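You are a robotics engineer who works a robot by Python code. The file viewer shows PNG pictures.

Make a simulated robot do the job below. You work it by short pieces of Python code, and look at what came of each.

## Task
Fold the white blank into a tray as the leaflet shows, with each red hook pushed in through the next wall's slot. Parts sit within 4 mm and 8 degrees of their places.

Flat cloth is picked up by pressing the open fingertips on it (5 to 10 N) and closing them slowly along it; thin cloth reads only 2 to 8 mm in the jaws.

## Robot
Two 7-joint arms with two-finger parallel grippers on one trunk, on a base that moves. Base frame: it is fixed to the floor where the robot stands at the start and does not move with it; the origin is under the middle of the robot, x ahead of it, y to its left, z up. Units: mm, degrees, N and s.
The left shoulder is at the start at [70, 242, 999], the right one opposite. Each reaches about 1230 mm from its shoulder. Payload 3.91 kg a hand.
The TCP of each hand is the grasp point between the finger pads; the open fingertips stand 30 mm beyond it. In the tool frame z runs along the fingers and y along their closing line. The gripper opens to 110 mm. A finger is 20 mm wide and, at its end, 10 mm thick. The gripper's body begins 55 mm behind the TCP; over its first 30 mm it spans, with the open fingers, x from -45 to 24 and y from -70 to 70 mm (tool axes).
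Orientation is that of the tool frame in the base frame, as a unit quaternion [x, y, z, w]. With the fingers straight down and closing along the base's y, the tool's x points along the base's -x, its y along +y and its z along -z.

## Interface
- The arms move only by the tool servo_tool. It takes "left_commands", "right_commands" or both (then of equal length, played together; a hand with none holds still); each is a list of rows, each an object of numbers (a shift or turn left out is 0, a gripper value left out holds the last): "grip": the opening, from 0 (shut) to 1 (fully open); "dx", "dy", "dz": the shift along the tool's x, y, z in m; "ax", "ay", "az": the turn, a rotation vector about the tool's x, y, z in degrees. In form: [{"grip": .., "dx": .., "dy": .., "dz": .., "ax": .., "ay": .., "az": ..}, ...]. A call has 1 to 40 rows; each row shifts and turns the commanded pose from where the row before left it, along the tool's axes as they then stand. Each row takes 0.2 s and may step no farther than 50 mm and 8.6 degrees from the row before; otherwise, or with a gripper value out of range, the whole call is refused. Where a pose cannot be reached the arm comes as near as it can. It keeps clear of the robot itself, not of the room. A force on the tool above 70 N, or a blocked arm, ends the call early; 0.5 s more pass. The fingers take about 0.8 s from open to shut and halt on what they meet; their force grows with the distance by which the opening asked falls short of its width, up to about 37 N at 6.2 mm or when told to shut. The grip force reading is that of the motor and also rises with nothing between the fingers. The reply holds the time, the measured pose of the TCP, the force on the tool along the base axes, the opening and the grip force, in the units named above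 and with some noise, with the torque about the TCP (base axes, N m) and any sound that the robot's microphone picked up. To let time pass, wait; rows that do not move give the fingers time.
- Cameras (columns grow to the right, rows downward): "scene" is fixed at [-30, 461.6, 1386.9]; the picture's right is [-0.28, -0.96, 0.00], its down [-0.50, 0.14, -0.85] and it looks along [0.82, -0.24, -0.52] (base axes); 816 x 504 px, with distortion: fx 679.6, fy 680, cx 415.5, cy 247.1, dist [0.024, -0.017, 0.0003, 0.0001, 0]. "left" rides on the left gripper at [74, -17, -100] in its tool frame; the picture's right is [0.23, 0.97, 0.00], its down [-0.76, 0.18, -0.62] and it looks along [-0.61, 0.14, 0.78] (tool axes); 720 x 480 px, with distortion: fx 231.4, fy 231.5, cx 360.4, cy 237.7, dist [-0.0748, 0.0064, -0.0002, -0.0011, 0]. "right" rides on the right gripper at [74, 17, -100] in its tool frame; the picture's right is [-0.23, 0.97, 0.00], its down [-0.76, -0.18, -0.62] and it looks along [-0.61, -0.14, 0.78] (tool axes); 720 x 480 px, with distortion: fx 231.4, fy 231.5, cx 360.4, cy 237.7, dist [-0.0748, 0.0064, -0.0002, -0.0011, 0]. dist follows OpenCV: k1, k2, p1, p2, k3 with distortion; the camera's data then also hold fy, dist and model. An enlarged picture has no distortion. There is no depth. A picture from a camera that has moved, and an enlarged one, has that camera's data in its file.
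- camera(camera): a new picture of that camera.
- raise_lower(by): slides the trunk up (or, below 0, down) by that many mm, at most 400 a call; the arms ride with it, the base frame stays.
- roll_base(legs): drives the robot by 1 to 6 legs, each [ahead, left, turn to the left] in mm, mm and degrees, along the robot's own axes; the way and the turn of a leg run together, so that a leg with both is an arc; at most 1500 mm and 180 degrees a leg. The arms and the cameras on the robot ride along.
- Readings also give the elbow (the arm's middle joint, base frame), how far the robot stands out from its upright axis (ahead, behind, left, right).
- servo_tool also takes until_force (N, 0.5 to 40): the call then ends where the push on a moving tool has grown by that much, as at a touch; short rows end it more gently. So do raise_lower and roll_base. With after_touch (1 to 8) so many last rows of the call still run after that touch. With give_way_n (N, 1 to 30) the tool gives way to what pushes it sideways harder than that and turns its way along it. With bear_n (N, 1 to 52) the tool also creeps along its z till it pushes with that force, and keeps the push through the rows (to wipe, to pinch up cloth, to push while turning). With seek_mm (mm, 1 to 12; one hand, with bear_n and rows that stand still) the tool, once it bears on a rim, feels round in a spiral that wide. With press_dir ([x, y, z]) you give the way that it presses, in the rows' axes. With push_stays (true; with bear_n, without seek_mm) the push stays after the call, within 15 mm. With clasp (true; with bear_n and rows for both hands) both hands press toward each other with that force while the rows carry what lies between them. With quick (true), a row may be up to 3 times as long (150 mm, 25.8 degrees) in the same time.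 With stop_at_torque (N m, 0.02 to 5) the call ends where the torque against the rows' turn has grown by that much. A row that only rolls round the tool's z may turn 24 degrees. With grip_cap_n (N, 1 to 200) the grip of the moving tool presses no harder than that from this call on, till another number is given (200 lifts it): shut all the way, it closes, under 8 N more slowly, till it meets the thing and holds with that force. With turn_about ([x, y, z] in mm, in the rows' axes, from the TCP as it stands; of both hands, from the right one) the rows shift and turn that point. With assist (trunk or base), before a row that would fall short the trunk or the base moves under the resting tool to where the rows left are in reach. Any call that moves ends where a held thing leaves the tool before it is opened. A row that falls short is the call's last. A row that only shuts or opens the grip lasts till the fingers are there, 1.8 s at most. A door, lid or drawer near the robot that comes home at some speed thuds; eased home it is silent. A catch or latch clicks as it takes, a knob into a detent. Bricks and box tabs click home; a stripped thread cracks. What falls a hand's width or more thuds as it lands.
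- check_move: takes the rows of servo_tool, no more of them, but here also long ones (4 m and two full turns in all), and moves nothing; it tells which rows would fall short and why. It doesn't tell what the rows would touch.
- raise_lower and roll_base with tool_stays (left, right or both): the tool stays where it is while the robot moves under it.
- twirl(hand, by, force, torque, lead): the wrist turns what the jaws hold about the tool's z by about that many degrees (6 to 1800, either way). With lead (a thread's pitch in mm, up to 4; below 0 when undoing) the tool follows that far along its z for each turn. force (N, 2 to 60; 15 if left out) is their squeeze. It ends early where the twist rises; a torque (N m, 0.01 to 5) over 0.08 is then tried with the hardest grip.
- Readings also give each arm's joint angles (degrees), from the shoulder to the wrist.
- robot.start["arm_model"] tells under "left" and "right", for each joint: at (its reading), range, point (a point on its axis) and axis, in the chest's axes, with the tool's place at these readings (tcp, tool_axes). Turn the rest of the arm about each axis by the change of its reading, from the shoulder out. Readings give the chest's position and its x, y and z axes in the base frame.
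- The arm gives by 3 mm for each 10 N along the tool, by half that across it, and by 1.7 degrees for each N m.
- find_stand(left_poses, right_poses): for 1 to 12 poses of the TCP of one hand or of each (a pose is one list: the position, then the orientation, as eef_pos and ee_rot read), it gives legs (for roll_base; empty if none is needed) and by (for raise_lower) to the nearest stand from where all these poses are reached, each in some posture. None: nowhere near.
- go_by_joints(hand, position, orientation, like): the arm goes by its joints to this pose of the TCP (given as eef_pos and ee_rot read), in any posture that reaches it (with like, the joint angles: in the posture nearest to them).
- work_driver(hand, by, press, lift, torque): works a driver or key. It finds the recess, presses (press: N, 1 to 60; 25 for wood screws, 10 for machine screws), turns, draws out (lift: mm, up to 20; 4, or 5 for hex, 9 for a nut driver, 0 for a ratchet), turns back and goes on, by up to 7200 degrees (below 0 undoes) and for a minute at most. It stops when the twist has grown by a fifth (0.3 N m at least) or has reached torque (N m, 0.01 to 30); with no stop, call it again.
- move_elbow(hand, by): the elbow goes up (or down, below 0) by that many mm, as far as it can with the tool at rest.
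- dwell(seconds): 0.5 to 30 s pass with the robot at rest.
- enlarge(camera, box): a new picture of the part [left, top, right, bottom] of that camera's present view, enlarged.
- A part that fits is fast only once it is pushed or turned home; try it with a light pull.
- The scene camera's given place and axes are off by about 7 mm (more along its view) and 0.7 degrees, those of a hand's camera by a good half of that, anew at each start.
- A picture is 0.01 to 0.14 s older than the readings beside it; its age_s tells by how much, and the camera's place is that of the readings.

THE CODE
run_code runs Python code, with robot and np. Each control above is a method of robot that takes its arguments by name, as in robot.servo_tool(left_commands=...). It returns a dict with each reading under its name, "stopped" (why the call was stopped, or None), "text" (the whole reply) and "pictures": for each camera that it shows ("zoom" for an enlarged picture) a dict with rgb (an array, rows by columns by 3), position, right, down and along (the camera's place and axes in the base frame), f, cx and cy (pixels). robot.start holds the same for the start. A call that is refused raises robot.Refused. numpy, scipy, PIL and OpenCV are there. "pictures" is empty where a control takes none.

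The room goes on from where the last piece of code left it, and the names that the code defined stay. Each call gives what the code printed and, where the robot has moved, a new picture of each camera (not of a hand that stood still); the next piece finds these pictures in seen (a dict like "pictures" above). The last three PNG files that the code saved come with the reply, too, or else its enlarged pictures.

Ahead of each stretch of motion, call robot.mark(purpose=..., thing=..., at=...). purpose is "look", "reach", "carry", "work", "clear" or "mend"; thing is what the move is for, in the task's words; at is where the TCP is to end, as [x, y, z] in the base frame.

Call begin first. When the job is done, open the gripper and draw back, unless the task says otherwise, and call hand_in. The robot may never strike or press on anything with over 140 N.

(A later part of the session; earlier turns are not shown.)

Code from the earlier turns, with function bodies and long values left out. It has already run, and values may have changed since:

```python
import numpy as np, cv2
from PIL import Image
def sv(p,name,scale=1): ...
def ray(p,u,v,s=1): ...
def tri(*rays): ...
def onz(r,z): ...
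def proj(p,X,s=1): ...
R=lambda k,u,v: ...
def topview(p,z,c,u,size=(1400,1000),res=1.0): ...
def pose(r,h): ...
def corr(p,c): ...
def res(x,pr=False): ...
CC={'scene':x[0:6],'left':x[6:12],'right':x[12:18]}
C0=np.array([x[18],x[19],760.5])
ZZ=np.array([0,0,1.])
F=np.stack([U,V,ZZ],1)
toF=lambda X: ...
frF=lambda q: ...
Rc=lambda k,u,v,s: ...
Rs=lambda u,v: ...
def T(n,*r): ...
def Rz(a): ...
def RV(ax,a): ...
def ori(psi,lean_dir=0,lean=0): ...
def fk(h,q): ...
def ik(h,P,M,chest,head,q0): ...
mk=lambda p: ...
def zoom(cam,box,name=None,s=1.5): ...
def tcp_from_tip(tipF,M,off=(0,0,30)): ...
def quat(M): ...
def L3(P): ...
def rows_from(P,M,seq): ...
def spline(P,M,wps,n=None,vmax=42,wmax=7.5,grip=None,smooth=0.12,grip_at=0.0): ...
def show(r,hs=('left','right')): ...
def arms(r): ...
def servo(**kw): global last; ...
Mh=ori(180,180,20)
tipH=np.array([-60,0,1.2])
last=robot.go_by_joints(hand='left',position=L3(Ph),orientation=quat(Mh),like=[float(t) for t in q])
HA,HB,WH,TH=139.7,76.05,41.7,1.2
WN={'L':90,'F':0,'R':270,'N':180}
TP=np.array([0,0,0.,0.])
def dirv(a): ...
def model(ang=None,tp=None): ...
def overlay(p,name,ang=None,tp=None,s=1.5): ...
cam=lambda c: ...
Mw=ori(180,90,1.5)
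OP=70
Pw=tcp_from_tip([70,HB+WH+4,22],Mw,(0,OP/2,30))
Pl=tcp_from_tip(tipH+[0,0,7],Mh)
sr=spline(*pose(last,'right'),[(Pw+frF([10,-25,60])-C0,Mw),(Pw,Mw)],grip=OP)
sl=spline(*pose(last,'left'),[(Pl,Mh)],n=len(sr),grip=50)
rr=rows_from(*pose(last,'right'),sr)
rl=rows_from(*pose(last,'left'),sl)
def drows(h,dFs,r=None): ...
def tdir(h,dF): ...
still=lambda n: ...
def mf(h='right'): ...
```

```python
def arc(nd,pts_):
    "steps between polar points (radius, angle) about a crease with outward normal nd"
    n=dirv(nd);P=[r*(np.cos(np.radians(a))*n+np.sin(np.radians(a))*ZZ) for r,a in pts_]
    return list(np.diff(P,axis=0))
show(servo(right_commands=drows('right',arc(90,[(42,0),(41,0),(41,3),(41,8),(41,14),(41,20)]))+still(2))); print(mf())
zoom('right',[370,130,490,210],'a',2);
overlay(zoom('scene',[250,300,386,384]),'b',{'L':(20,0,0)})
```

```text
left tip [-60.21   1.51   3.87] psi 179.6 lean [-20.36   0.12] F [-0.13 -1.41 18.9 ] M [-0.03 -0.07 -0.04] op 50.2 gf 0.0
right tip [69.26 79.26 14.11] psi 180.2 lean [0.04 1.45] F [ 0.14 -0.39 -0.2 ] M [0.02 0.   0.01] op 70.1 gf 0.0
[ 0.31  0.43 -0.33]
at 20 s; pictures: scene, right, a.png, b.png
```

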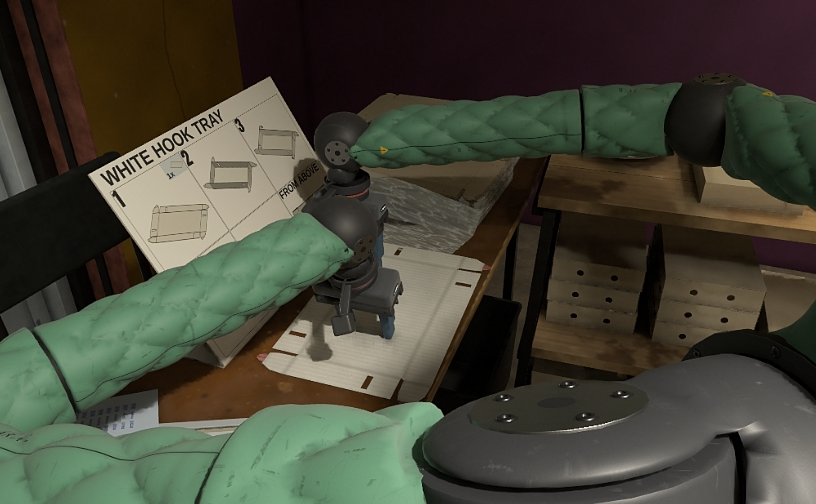

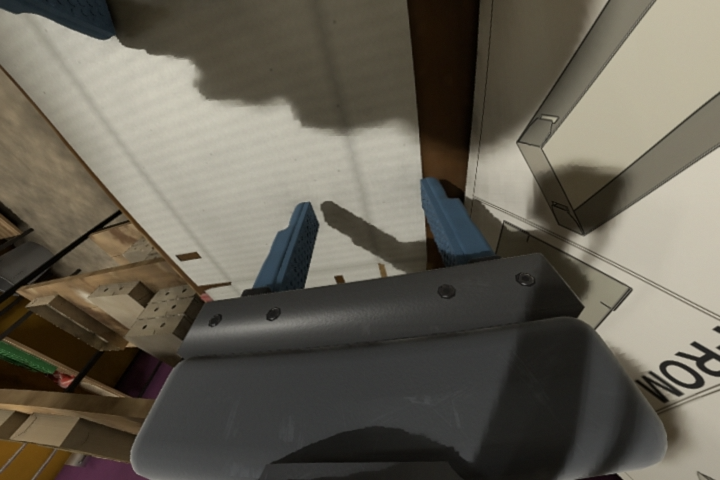

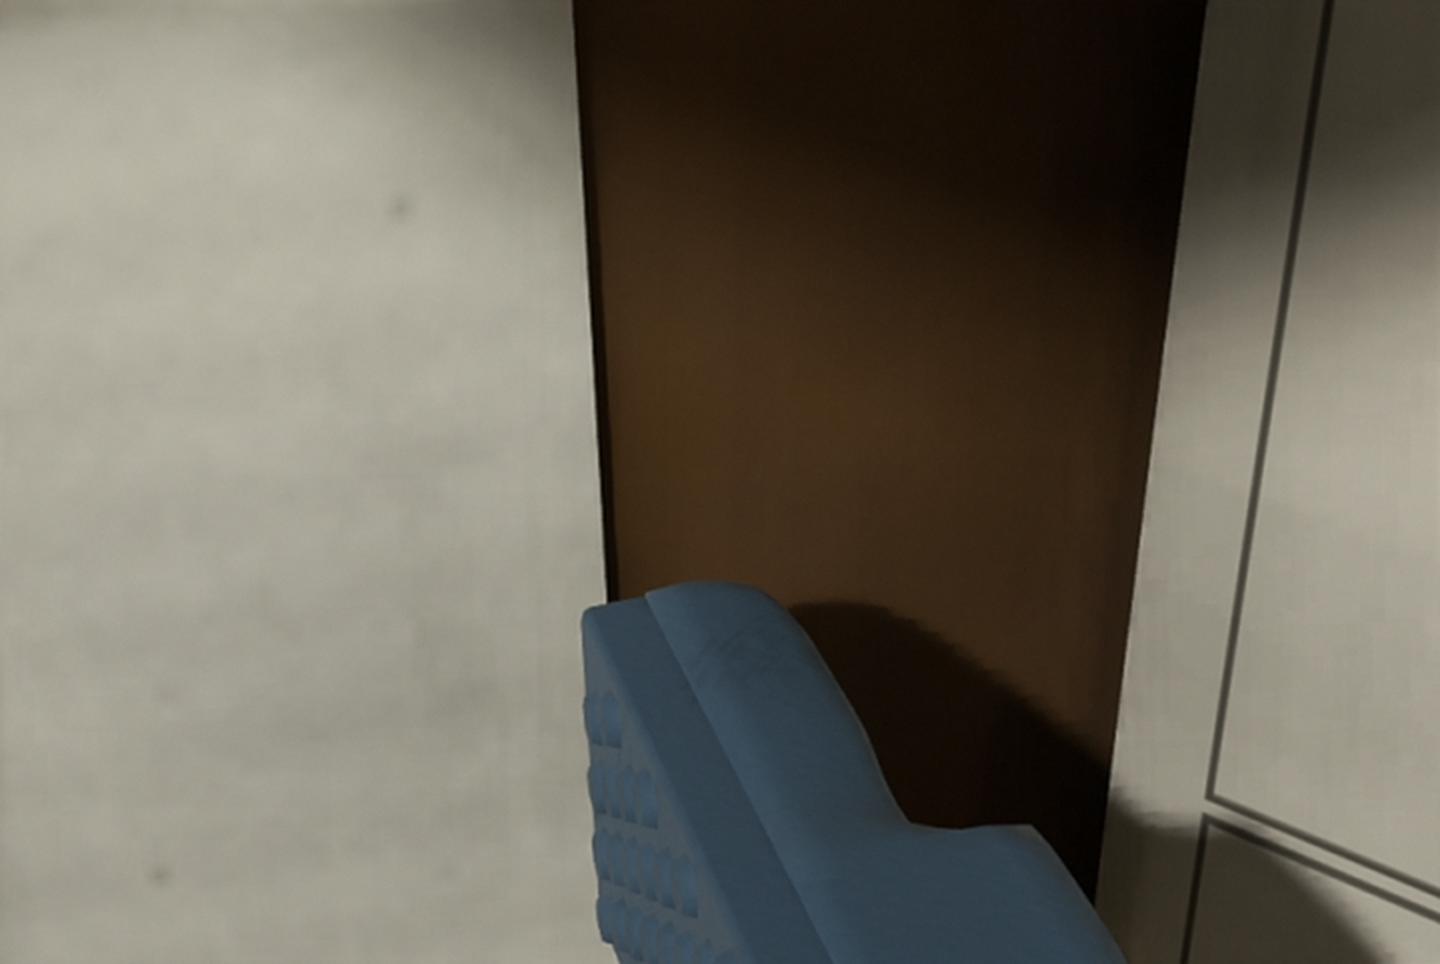

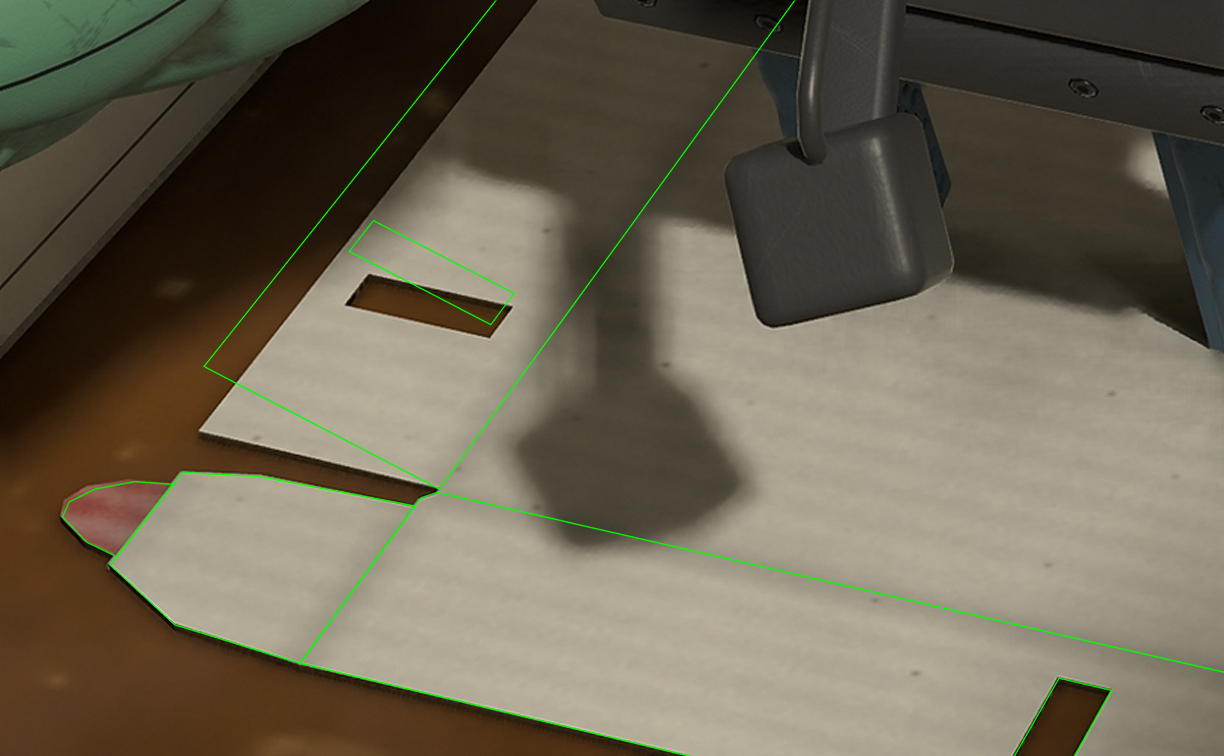

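```python
overlay(zoom('scene',[250,300,386,384]),'b')
robot.mark(purpose='mend',thing='back wall edge slipped off the pad; catch it again',at=L3(frF([70,83,31])))
cur=np.array([0,41*np.cos(np.radians(20)),41*np.sin(np.radians(20))])
path=np.array([cur,(0,43.5,6),(0,44,0),(0,43,-1),(0,41,-1),(0,39.8,-1)])
show(servo(right_commands=drows('right',np.diff(path,axis=0))+still(3))); print(mf())
zoom('right',[370,130,490,210],'a',2);
robot.mark(purpose='work',thing='fold up the back wall of the white blank',at=L3(frF([70,20,60])))
show(servo(right_commands=drows('right',[(0,0,1.2),(0,0,1.2)])+still(2))); print(mf())
zoom('right',[370,130,490,210],'c',2);
```

```text
left tip [-60.29   1.45   3.87] psi 179.6 lean [-20.36   0.12] F [ 0.28 -1.14 20.5 ] M [-0.07 -0.02 -0.05] op 50.2 gf 0.0
right tip [69.87 82.4   0.11] psi 180.1 lean [0.14 1.12] F [ 1.7   6.44 -0.2 ] M [ 0.19 -0.   -0.03] op 70.7 gf 2.7
[1.18 6.22 0.45]
left tip [-60.31   1.3    3.88] psi 179.5 lean [-20.37   0.14] F [ 0.28 -1.14 20.1 ] M [ 0.   -0.02 -0.14] op 50.2 gf 0.0
right tip [70.91 82.53  2.51] psi 180.1 lean [-0.01  1.2 ] F [-0.23  3.58 -1.3 ] M [ 0.11  0.01 -0.02] op 70.8 gf 2.1
[0.27 4.58 0.03]
at 22 s; pictures: scene, right, b.png, a.png, c.png
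```

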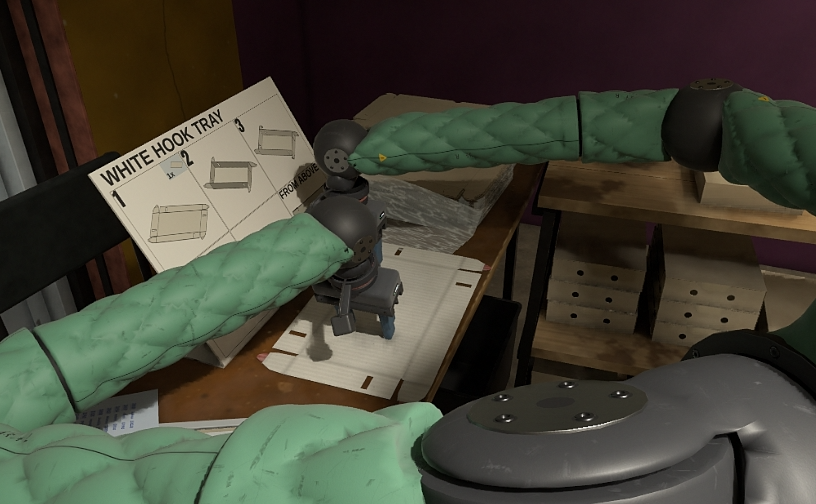

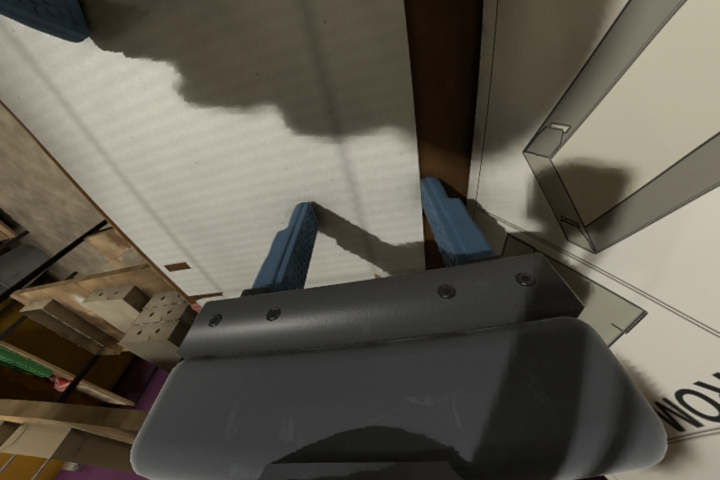

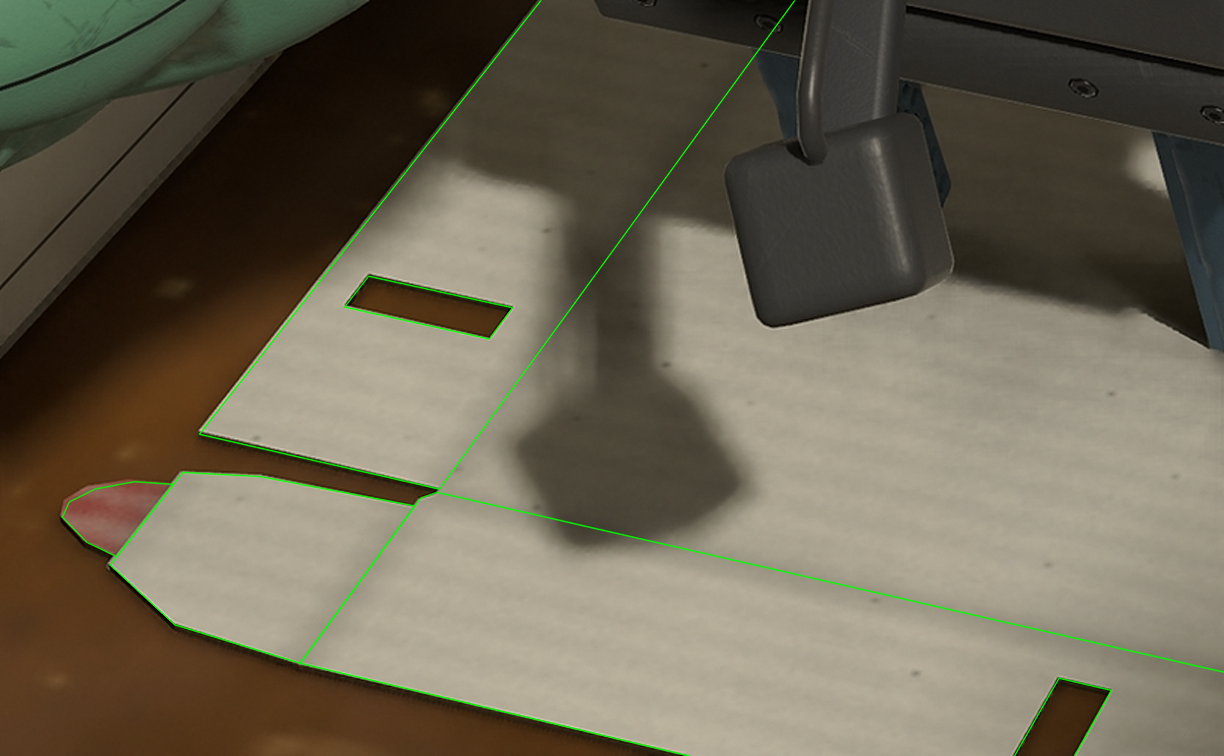

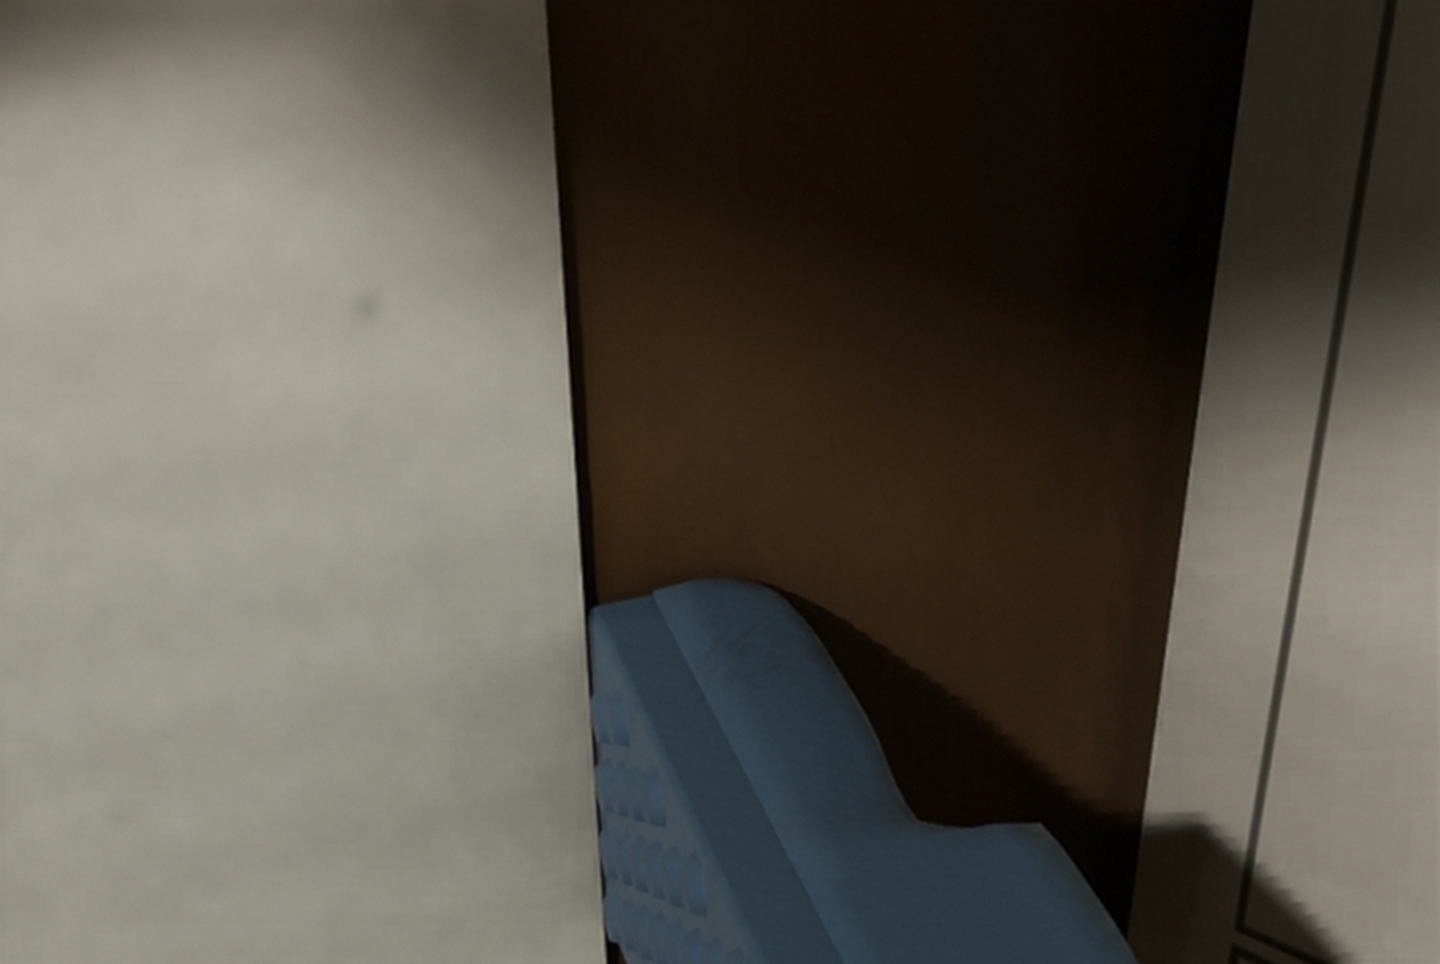

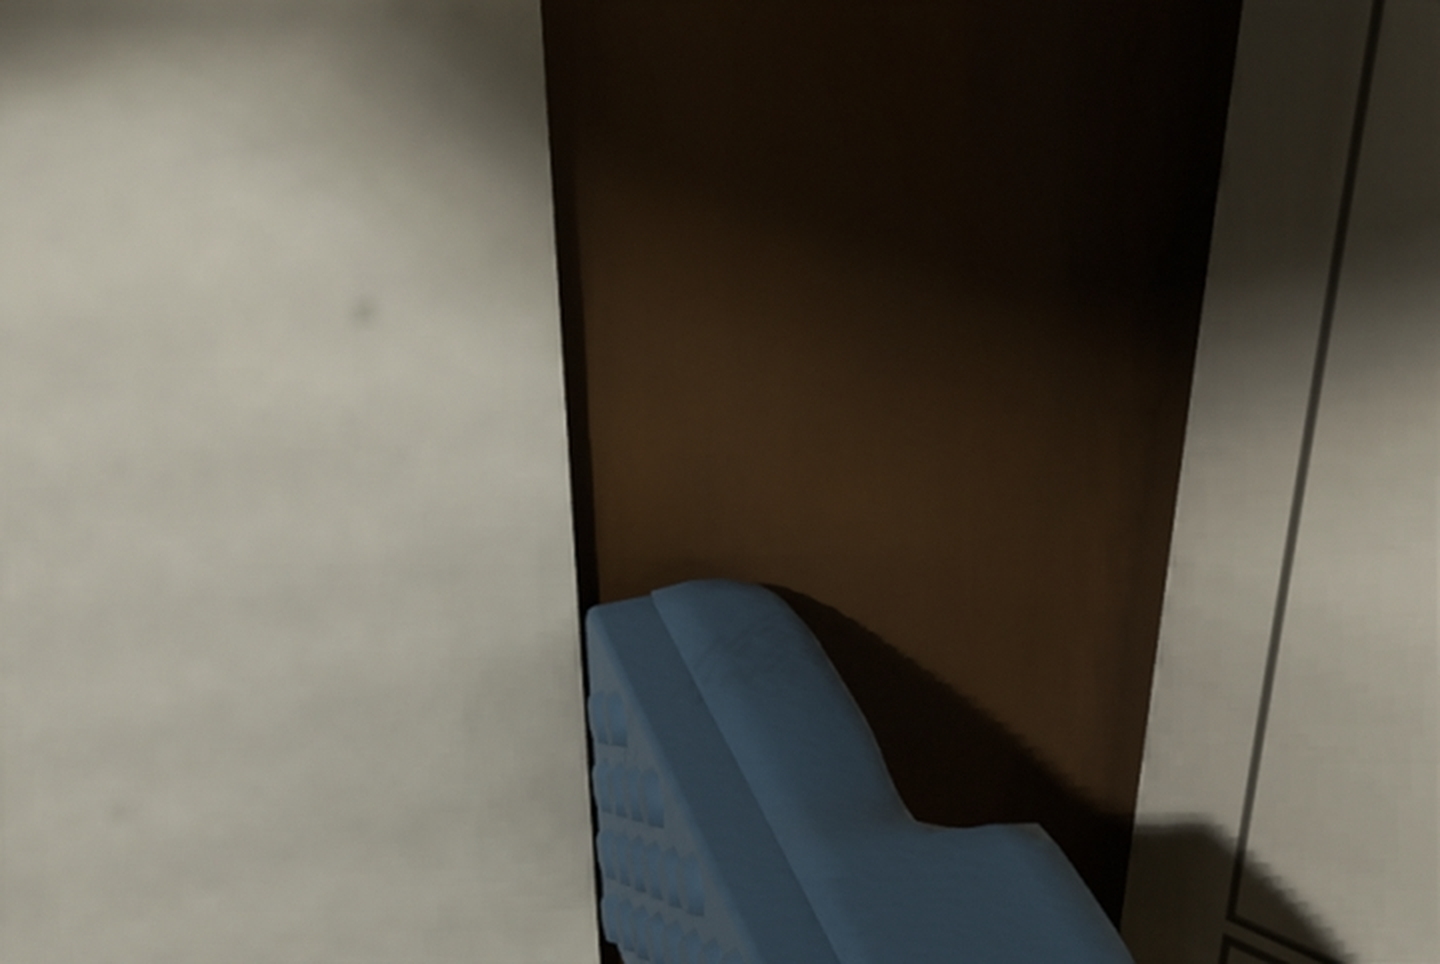

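```python
show(servo(right_commands=drows('right',arc(90,[(42,3),(41.3,4),(41,6),(41,9),(41,13),(41,17),(41,21),(41,25)])),bear_n=7,press_dir=tdir('right',(0,-1,0)))); print(mf())
zoom('right',[370,130,490,210],'a',2);
overlay(zoom('scene',[250,300,386,384]),'b',{'L':(25,0,0)})
```

```text
left tip [-60.45   1.23   3.86] psi 179.5 lean [-20.27   0.18] F [-0.74 -1.22 20.9 ] M [-0.03  0.01 -0.11] op 50.2 gf 0.0
right tip [70.38 70.25 16.31] psi 180.1 lean [0.04 1.45] F [-0.11 -0.19  0.1 ] M [ 0.02  0.03 -0.02] op 69.9 gf 0.1
None
at 24 s; pictures: scene, right, a.png, b.png
```

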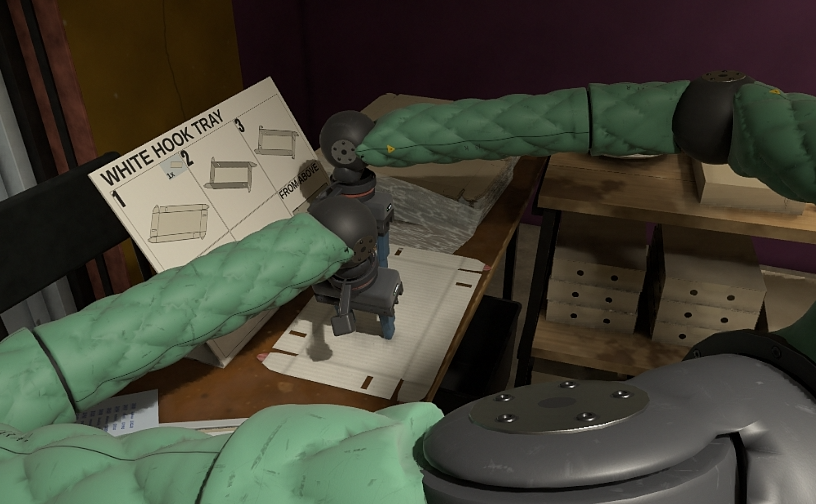

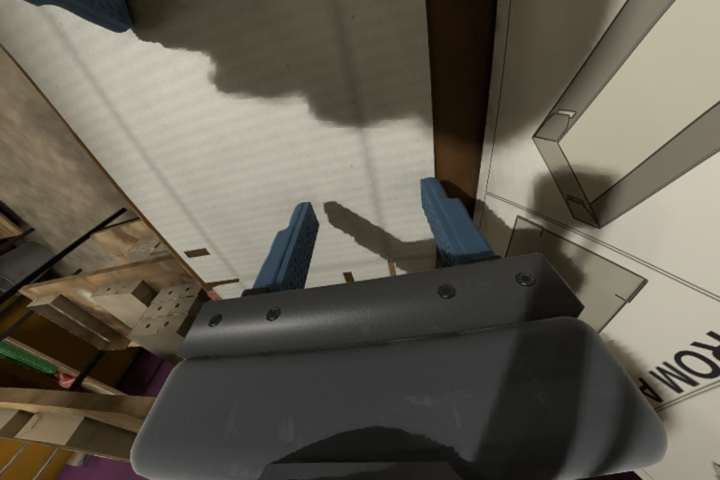

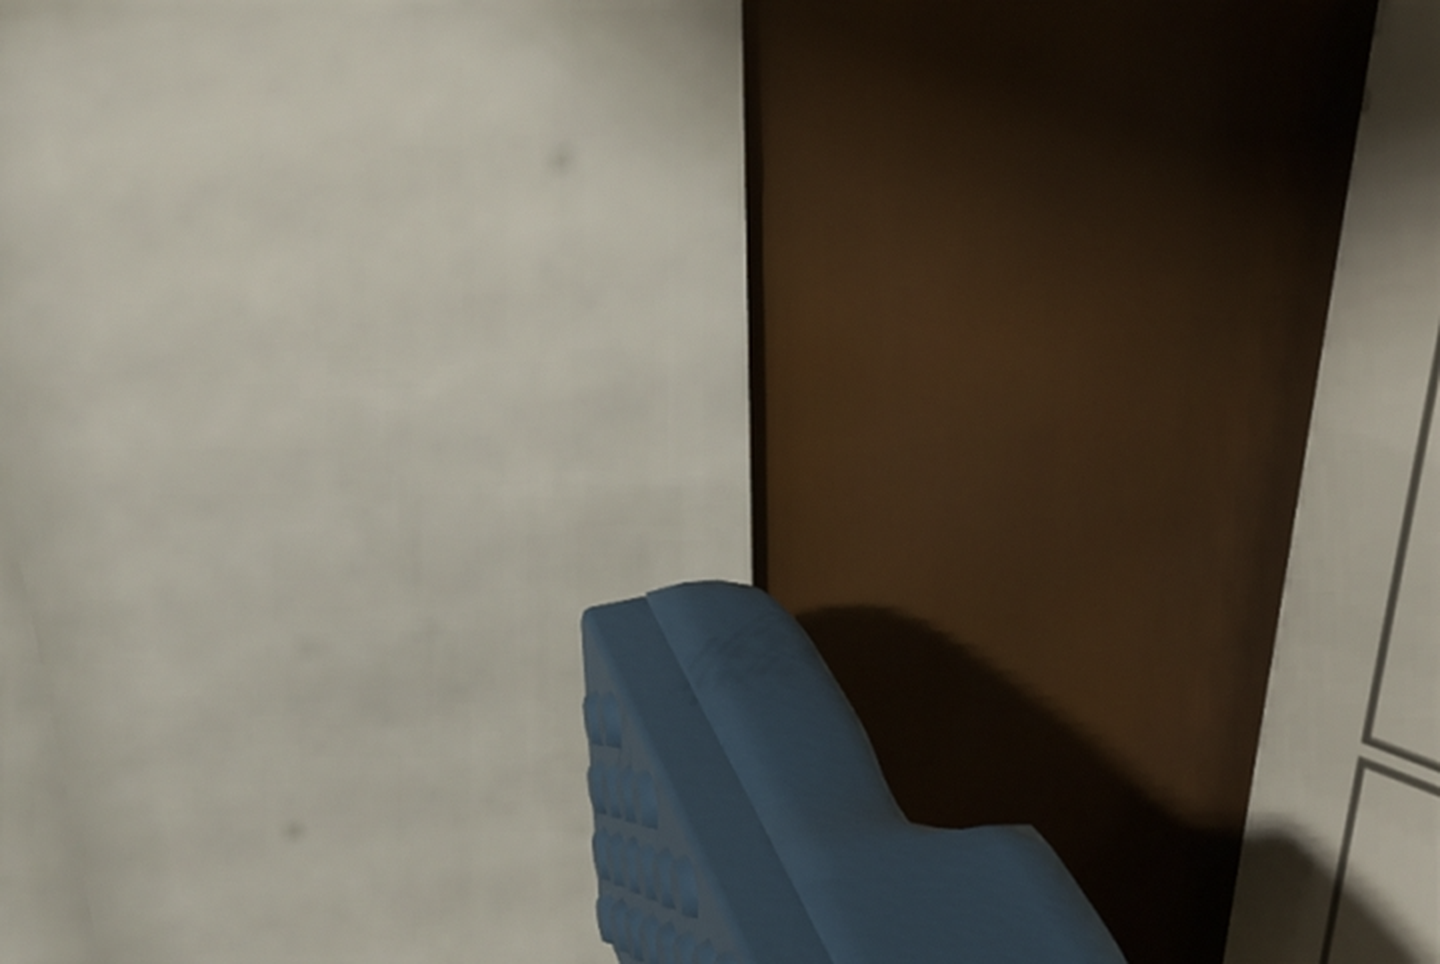

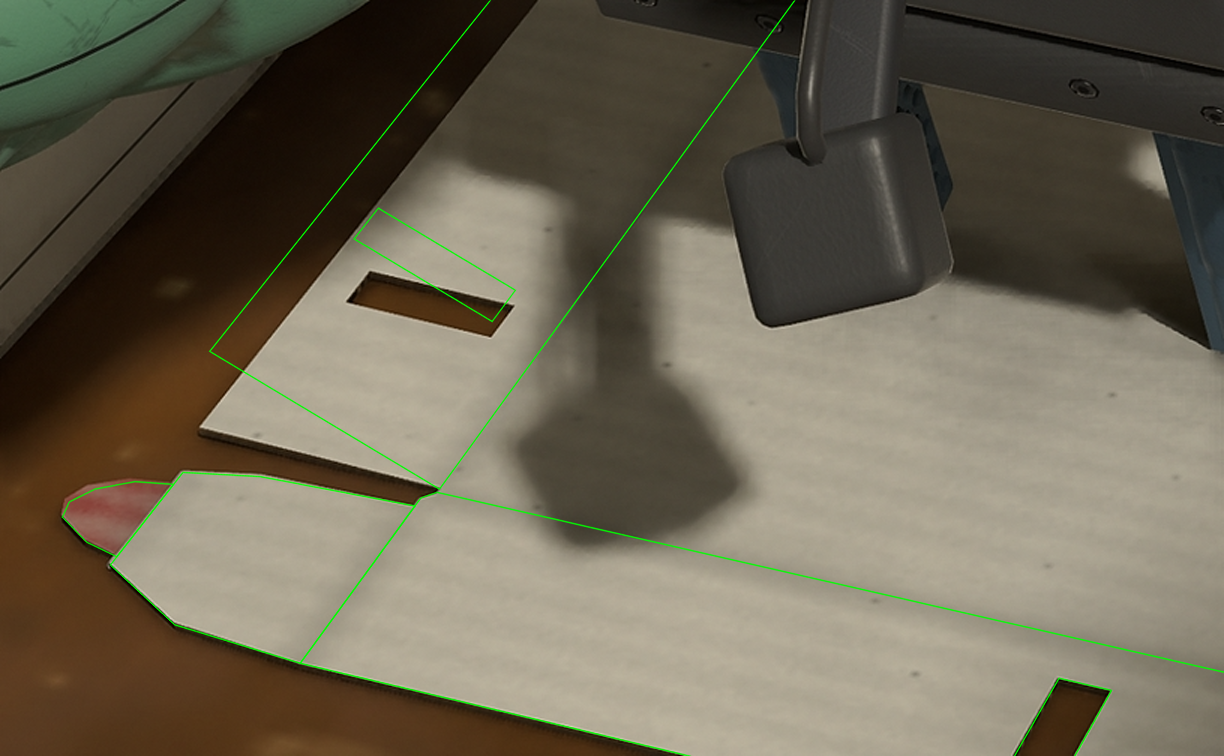

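```python
def tipF(h,r=None):
    P,M=pose(r or last,h); return toF(P+30*M[:,2])
robot.mark(purpose='mend',thing='back wall edge slipped off the pad; catch it again',at=L3(frF([70,83,31])))
cur=tipF('right')
path=[cur,(70,82,11),(70,87,4),(70,86.5,-1),(70,85,-2.5),(70,82,-2.5),(70,79.5,-2)]
show(servo(right_commands=drows('right',np.diff(path,axis=0))))
zoom('right',[370,130,490,210],'c',2);
robot.mark(purpose='work',thing='fold up the back wall of the white blank',at=L3(frF([70,20,60])))
pol=lambda r,a:np.array([70,41.7+r*np.cos(np.radians(a)),r*np.sin(np.radians(a))])
path=[(70,79.5,-2)]+[pol(r,a) for r,a in [(37.3,3),(37.2,11),(37.3,20),(37.6,30),(38,40)]]
show(servo(right_commands=drows('right',np.diff(path,axis=0))+still(2))); print(mf())
zoom('right',[370,130,490,210],'a',2);
overlay(zoom('scene',[250,300,386,384]),'b',{'L':(40,0,0)})
```

```text
left tip [-60.4    1.24   3.88] psi 179.5 lean [-20.37   0.14] F [ 0.09 -2.83 20.8 ] M [ 0.01 -0.01 -0.08] op 50.2 gf 0.0
right tip [68.57 82.57  0.41] psi 179.9 lean [-0.08  1.05] F [2.14 6.14 4.1 ] M [ 0.28 -0.05 -0.04] op 71.4 gf 3.5
left tip [-60.41  -0.15   5.26] psi 179.3 lean [-20.28   0.32] F [ 0.07 -4.05 21.5 ] M [-0.05 -0.03 -0.24] op 50.2 gf 0.2
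right tip [68.41 71.5  25.81] psi 179.9 lean [-0.08  1.05] F [-0.35  4.46  0.1 ] M [ 0.22  0.01 -0.02] op 70.5 gf 2.5
[0.31 5.22 0.7 ]
at 27 s; pictures: scene, right, c.png, a.png, b.png
```

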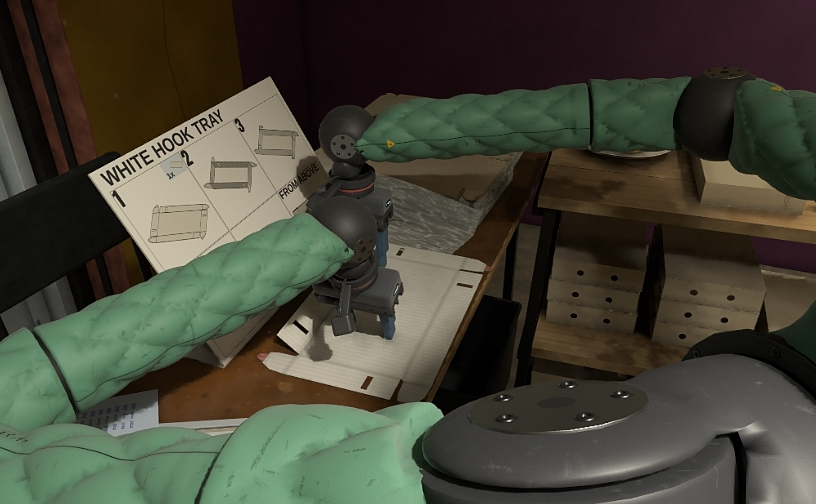

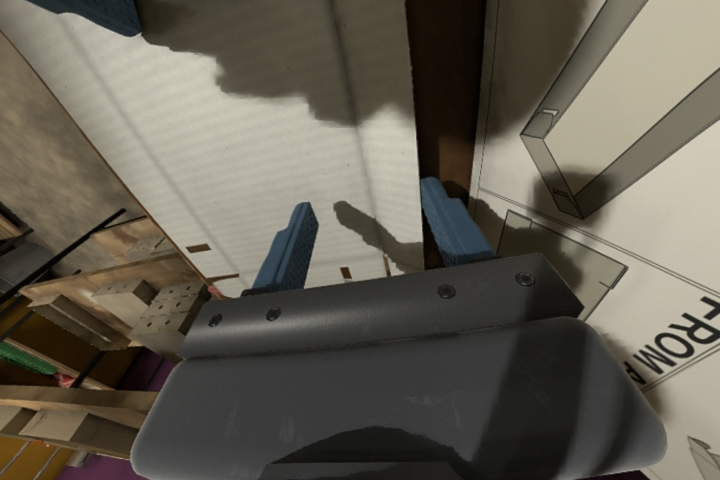

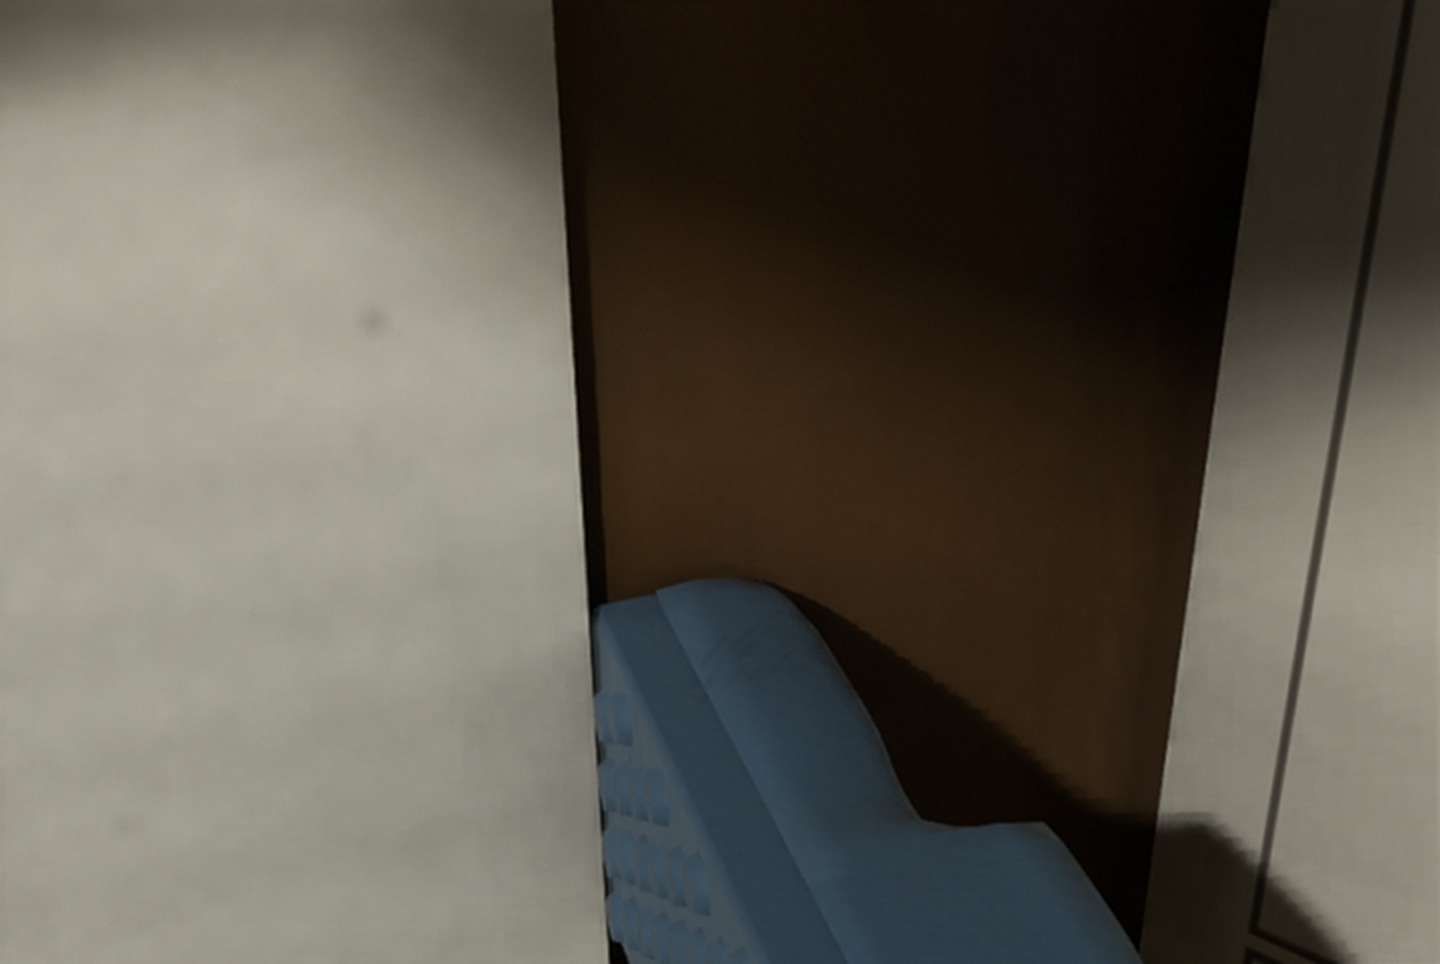

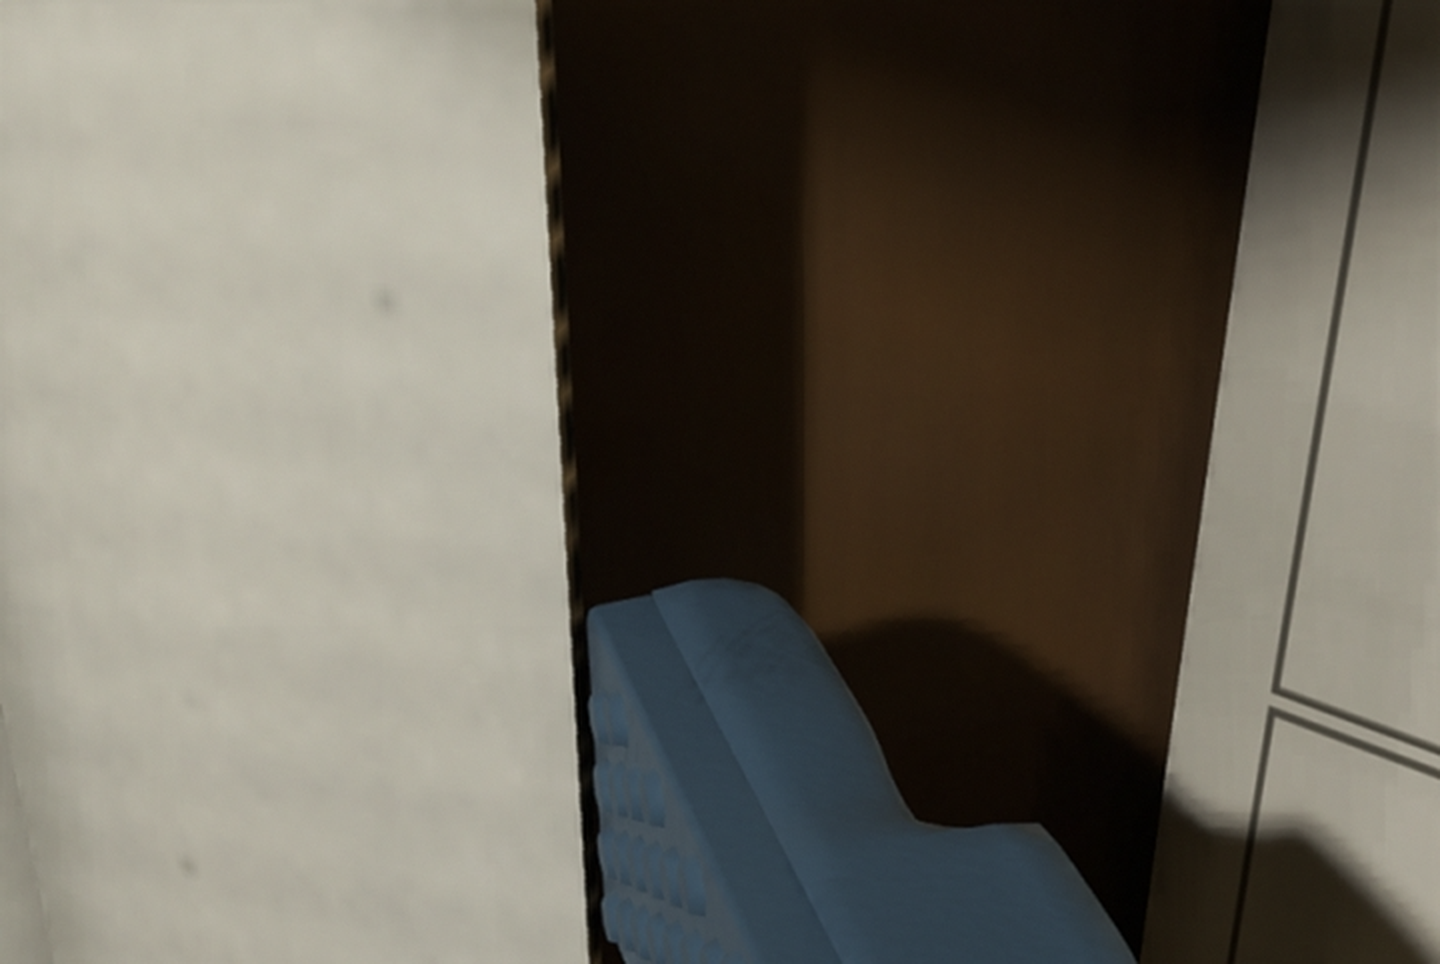

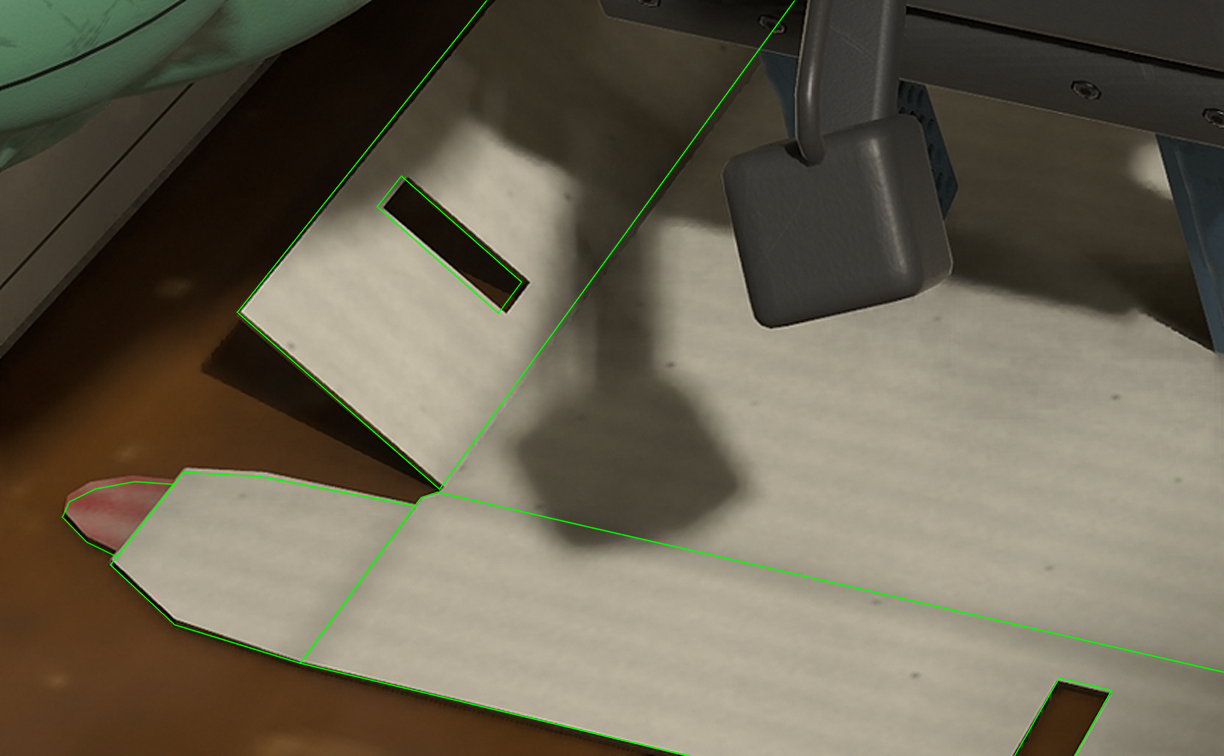

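```python
p0=pol(38,40)
pol=lambda r,a:np.array([70,40.7+r*np.cos(np.radians(a)),0.8+r*np.sin(np.radians(a))])
path=[p0]+[pol(r,a) for r,a in [(37.5,48),(37,58),(36,70),(35,84),(35,97),(35,106)]]
show(servo(right_commands=drows('right',np.diff(path,axis=0))+still(2))); print(mf())
za=zoom('scene',[250,300,386,384]); overlay(za,'a',{'L':(105,0,0)})
path=[pol(35,106),pol(35,98),pol(36,86),pol(38,72),pol(40,62)]
show(servo(right_commands=drows('right',np.diff(path,axis=0))))
zb=zoom('scene',[250,300,386,384]); overlay(zb,'b',{'L':(85,0,0)})
overlay(zoom('right',[300,60,540,280]),'c',{'L':(85,0,0)},s=2)
```

```text
left tip [-60.41  -0.15   5.26] psi 179.3 lean [-20.28   0.32] F [-0.9  -4.22 20.6 ] M [-0.04 -0.01 -0.28] op 50.2 gf 0.1
right tip [70.96 31.1  36.71] psi 180.1 lean [0.14 1.12] F [0.46 3.44 0.3 ] M [ 0.1   0.01 -0.01] op 70.4 gf 1.0
[-0.75  1.82  0.83]
left tip [-60.41  -0.15   5.26] psi 179.3 lean [-20.28   0.32] F [-0.59 -4.5  20.6 ] M [-0.05  0.02 -0.32] op 50.2 gf 0.2
right tip [69.   58.95 38.21] psi 180.1 lean [-0.07  1.42] F [ 0.3   0.44 -0.4 ] M [ 0.02 -0.01  0.04] op 70.3 gf 0.1
at 30 s; pictures: scene, right, a.png, b.png, c.png
```

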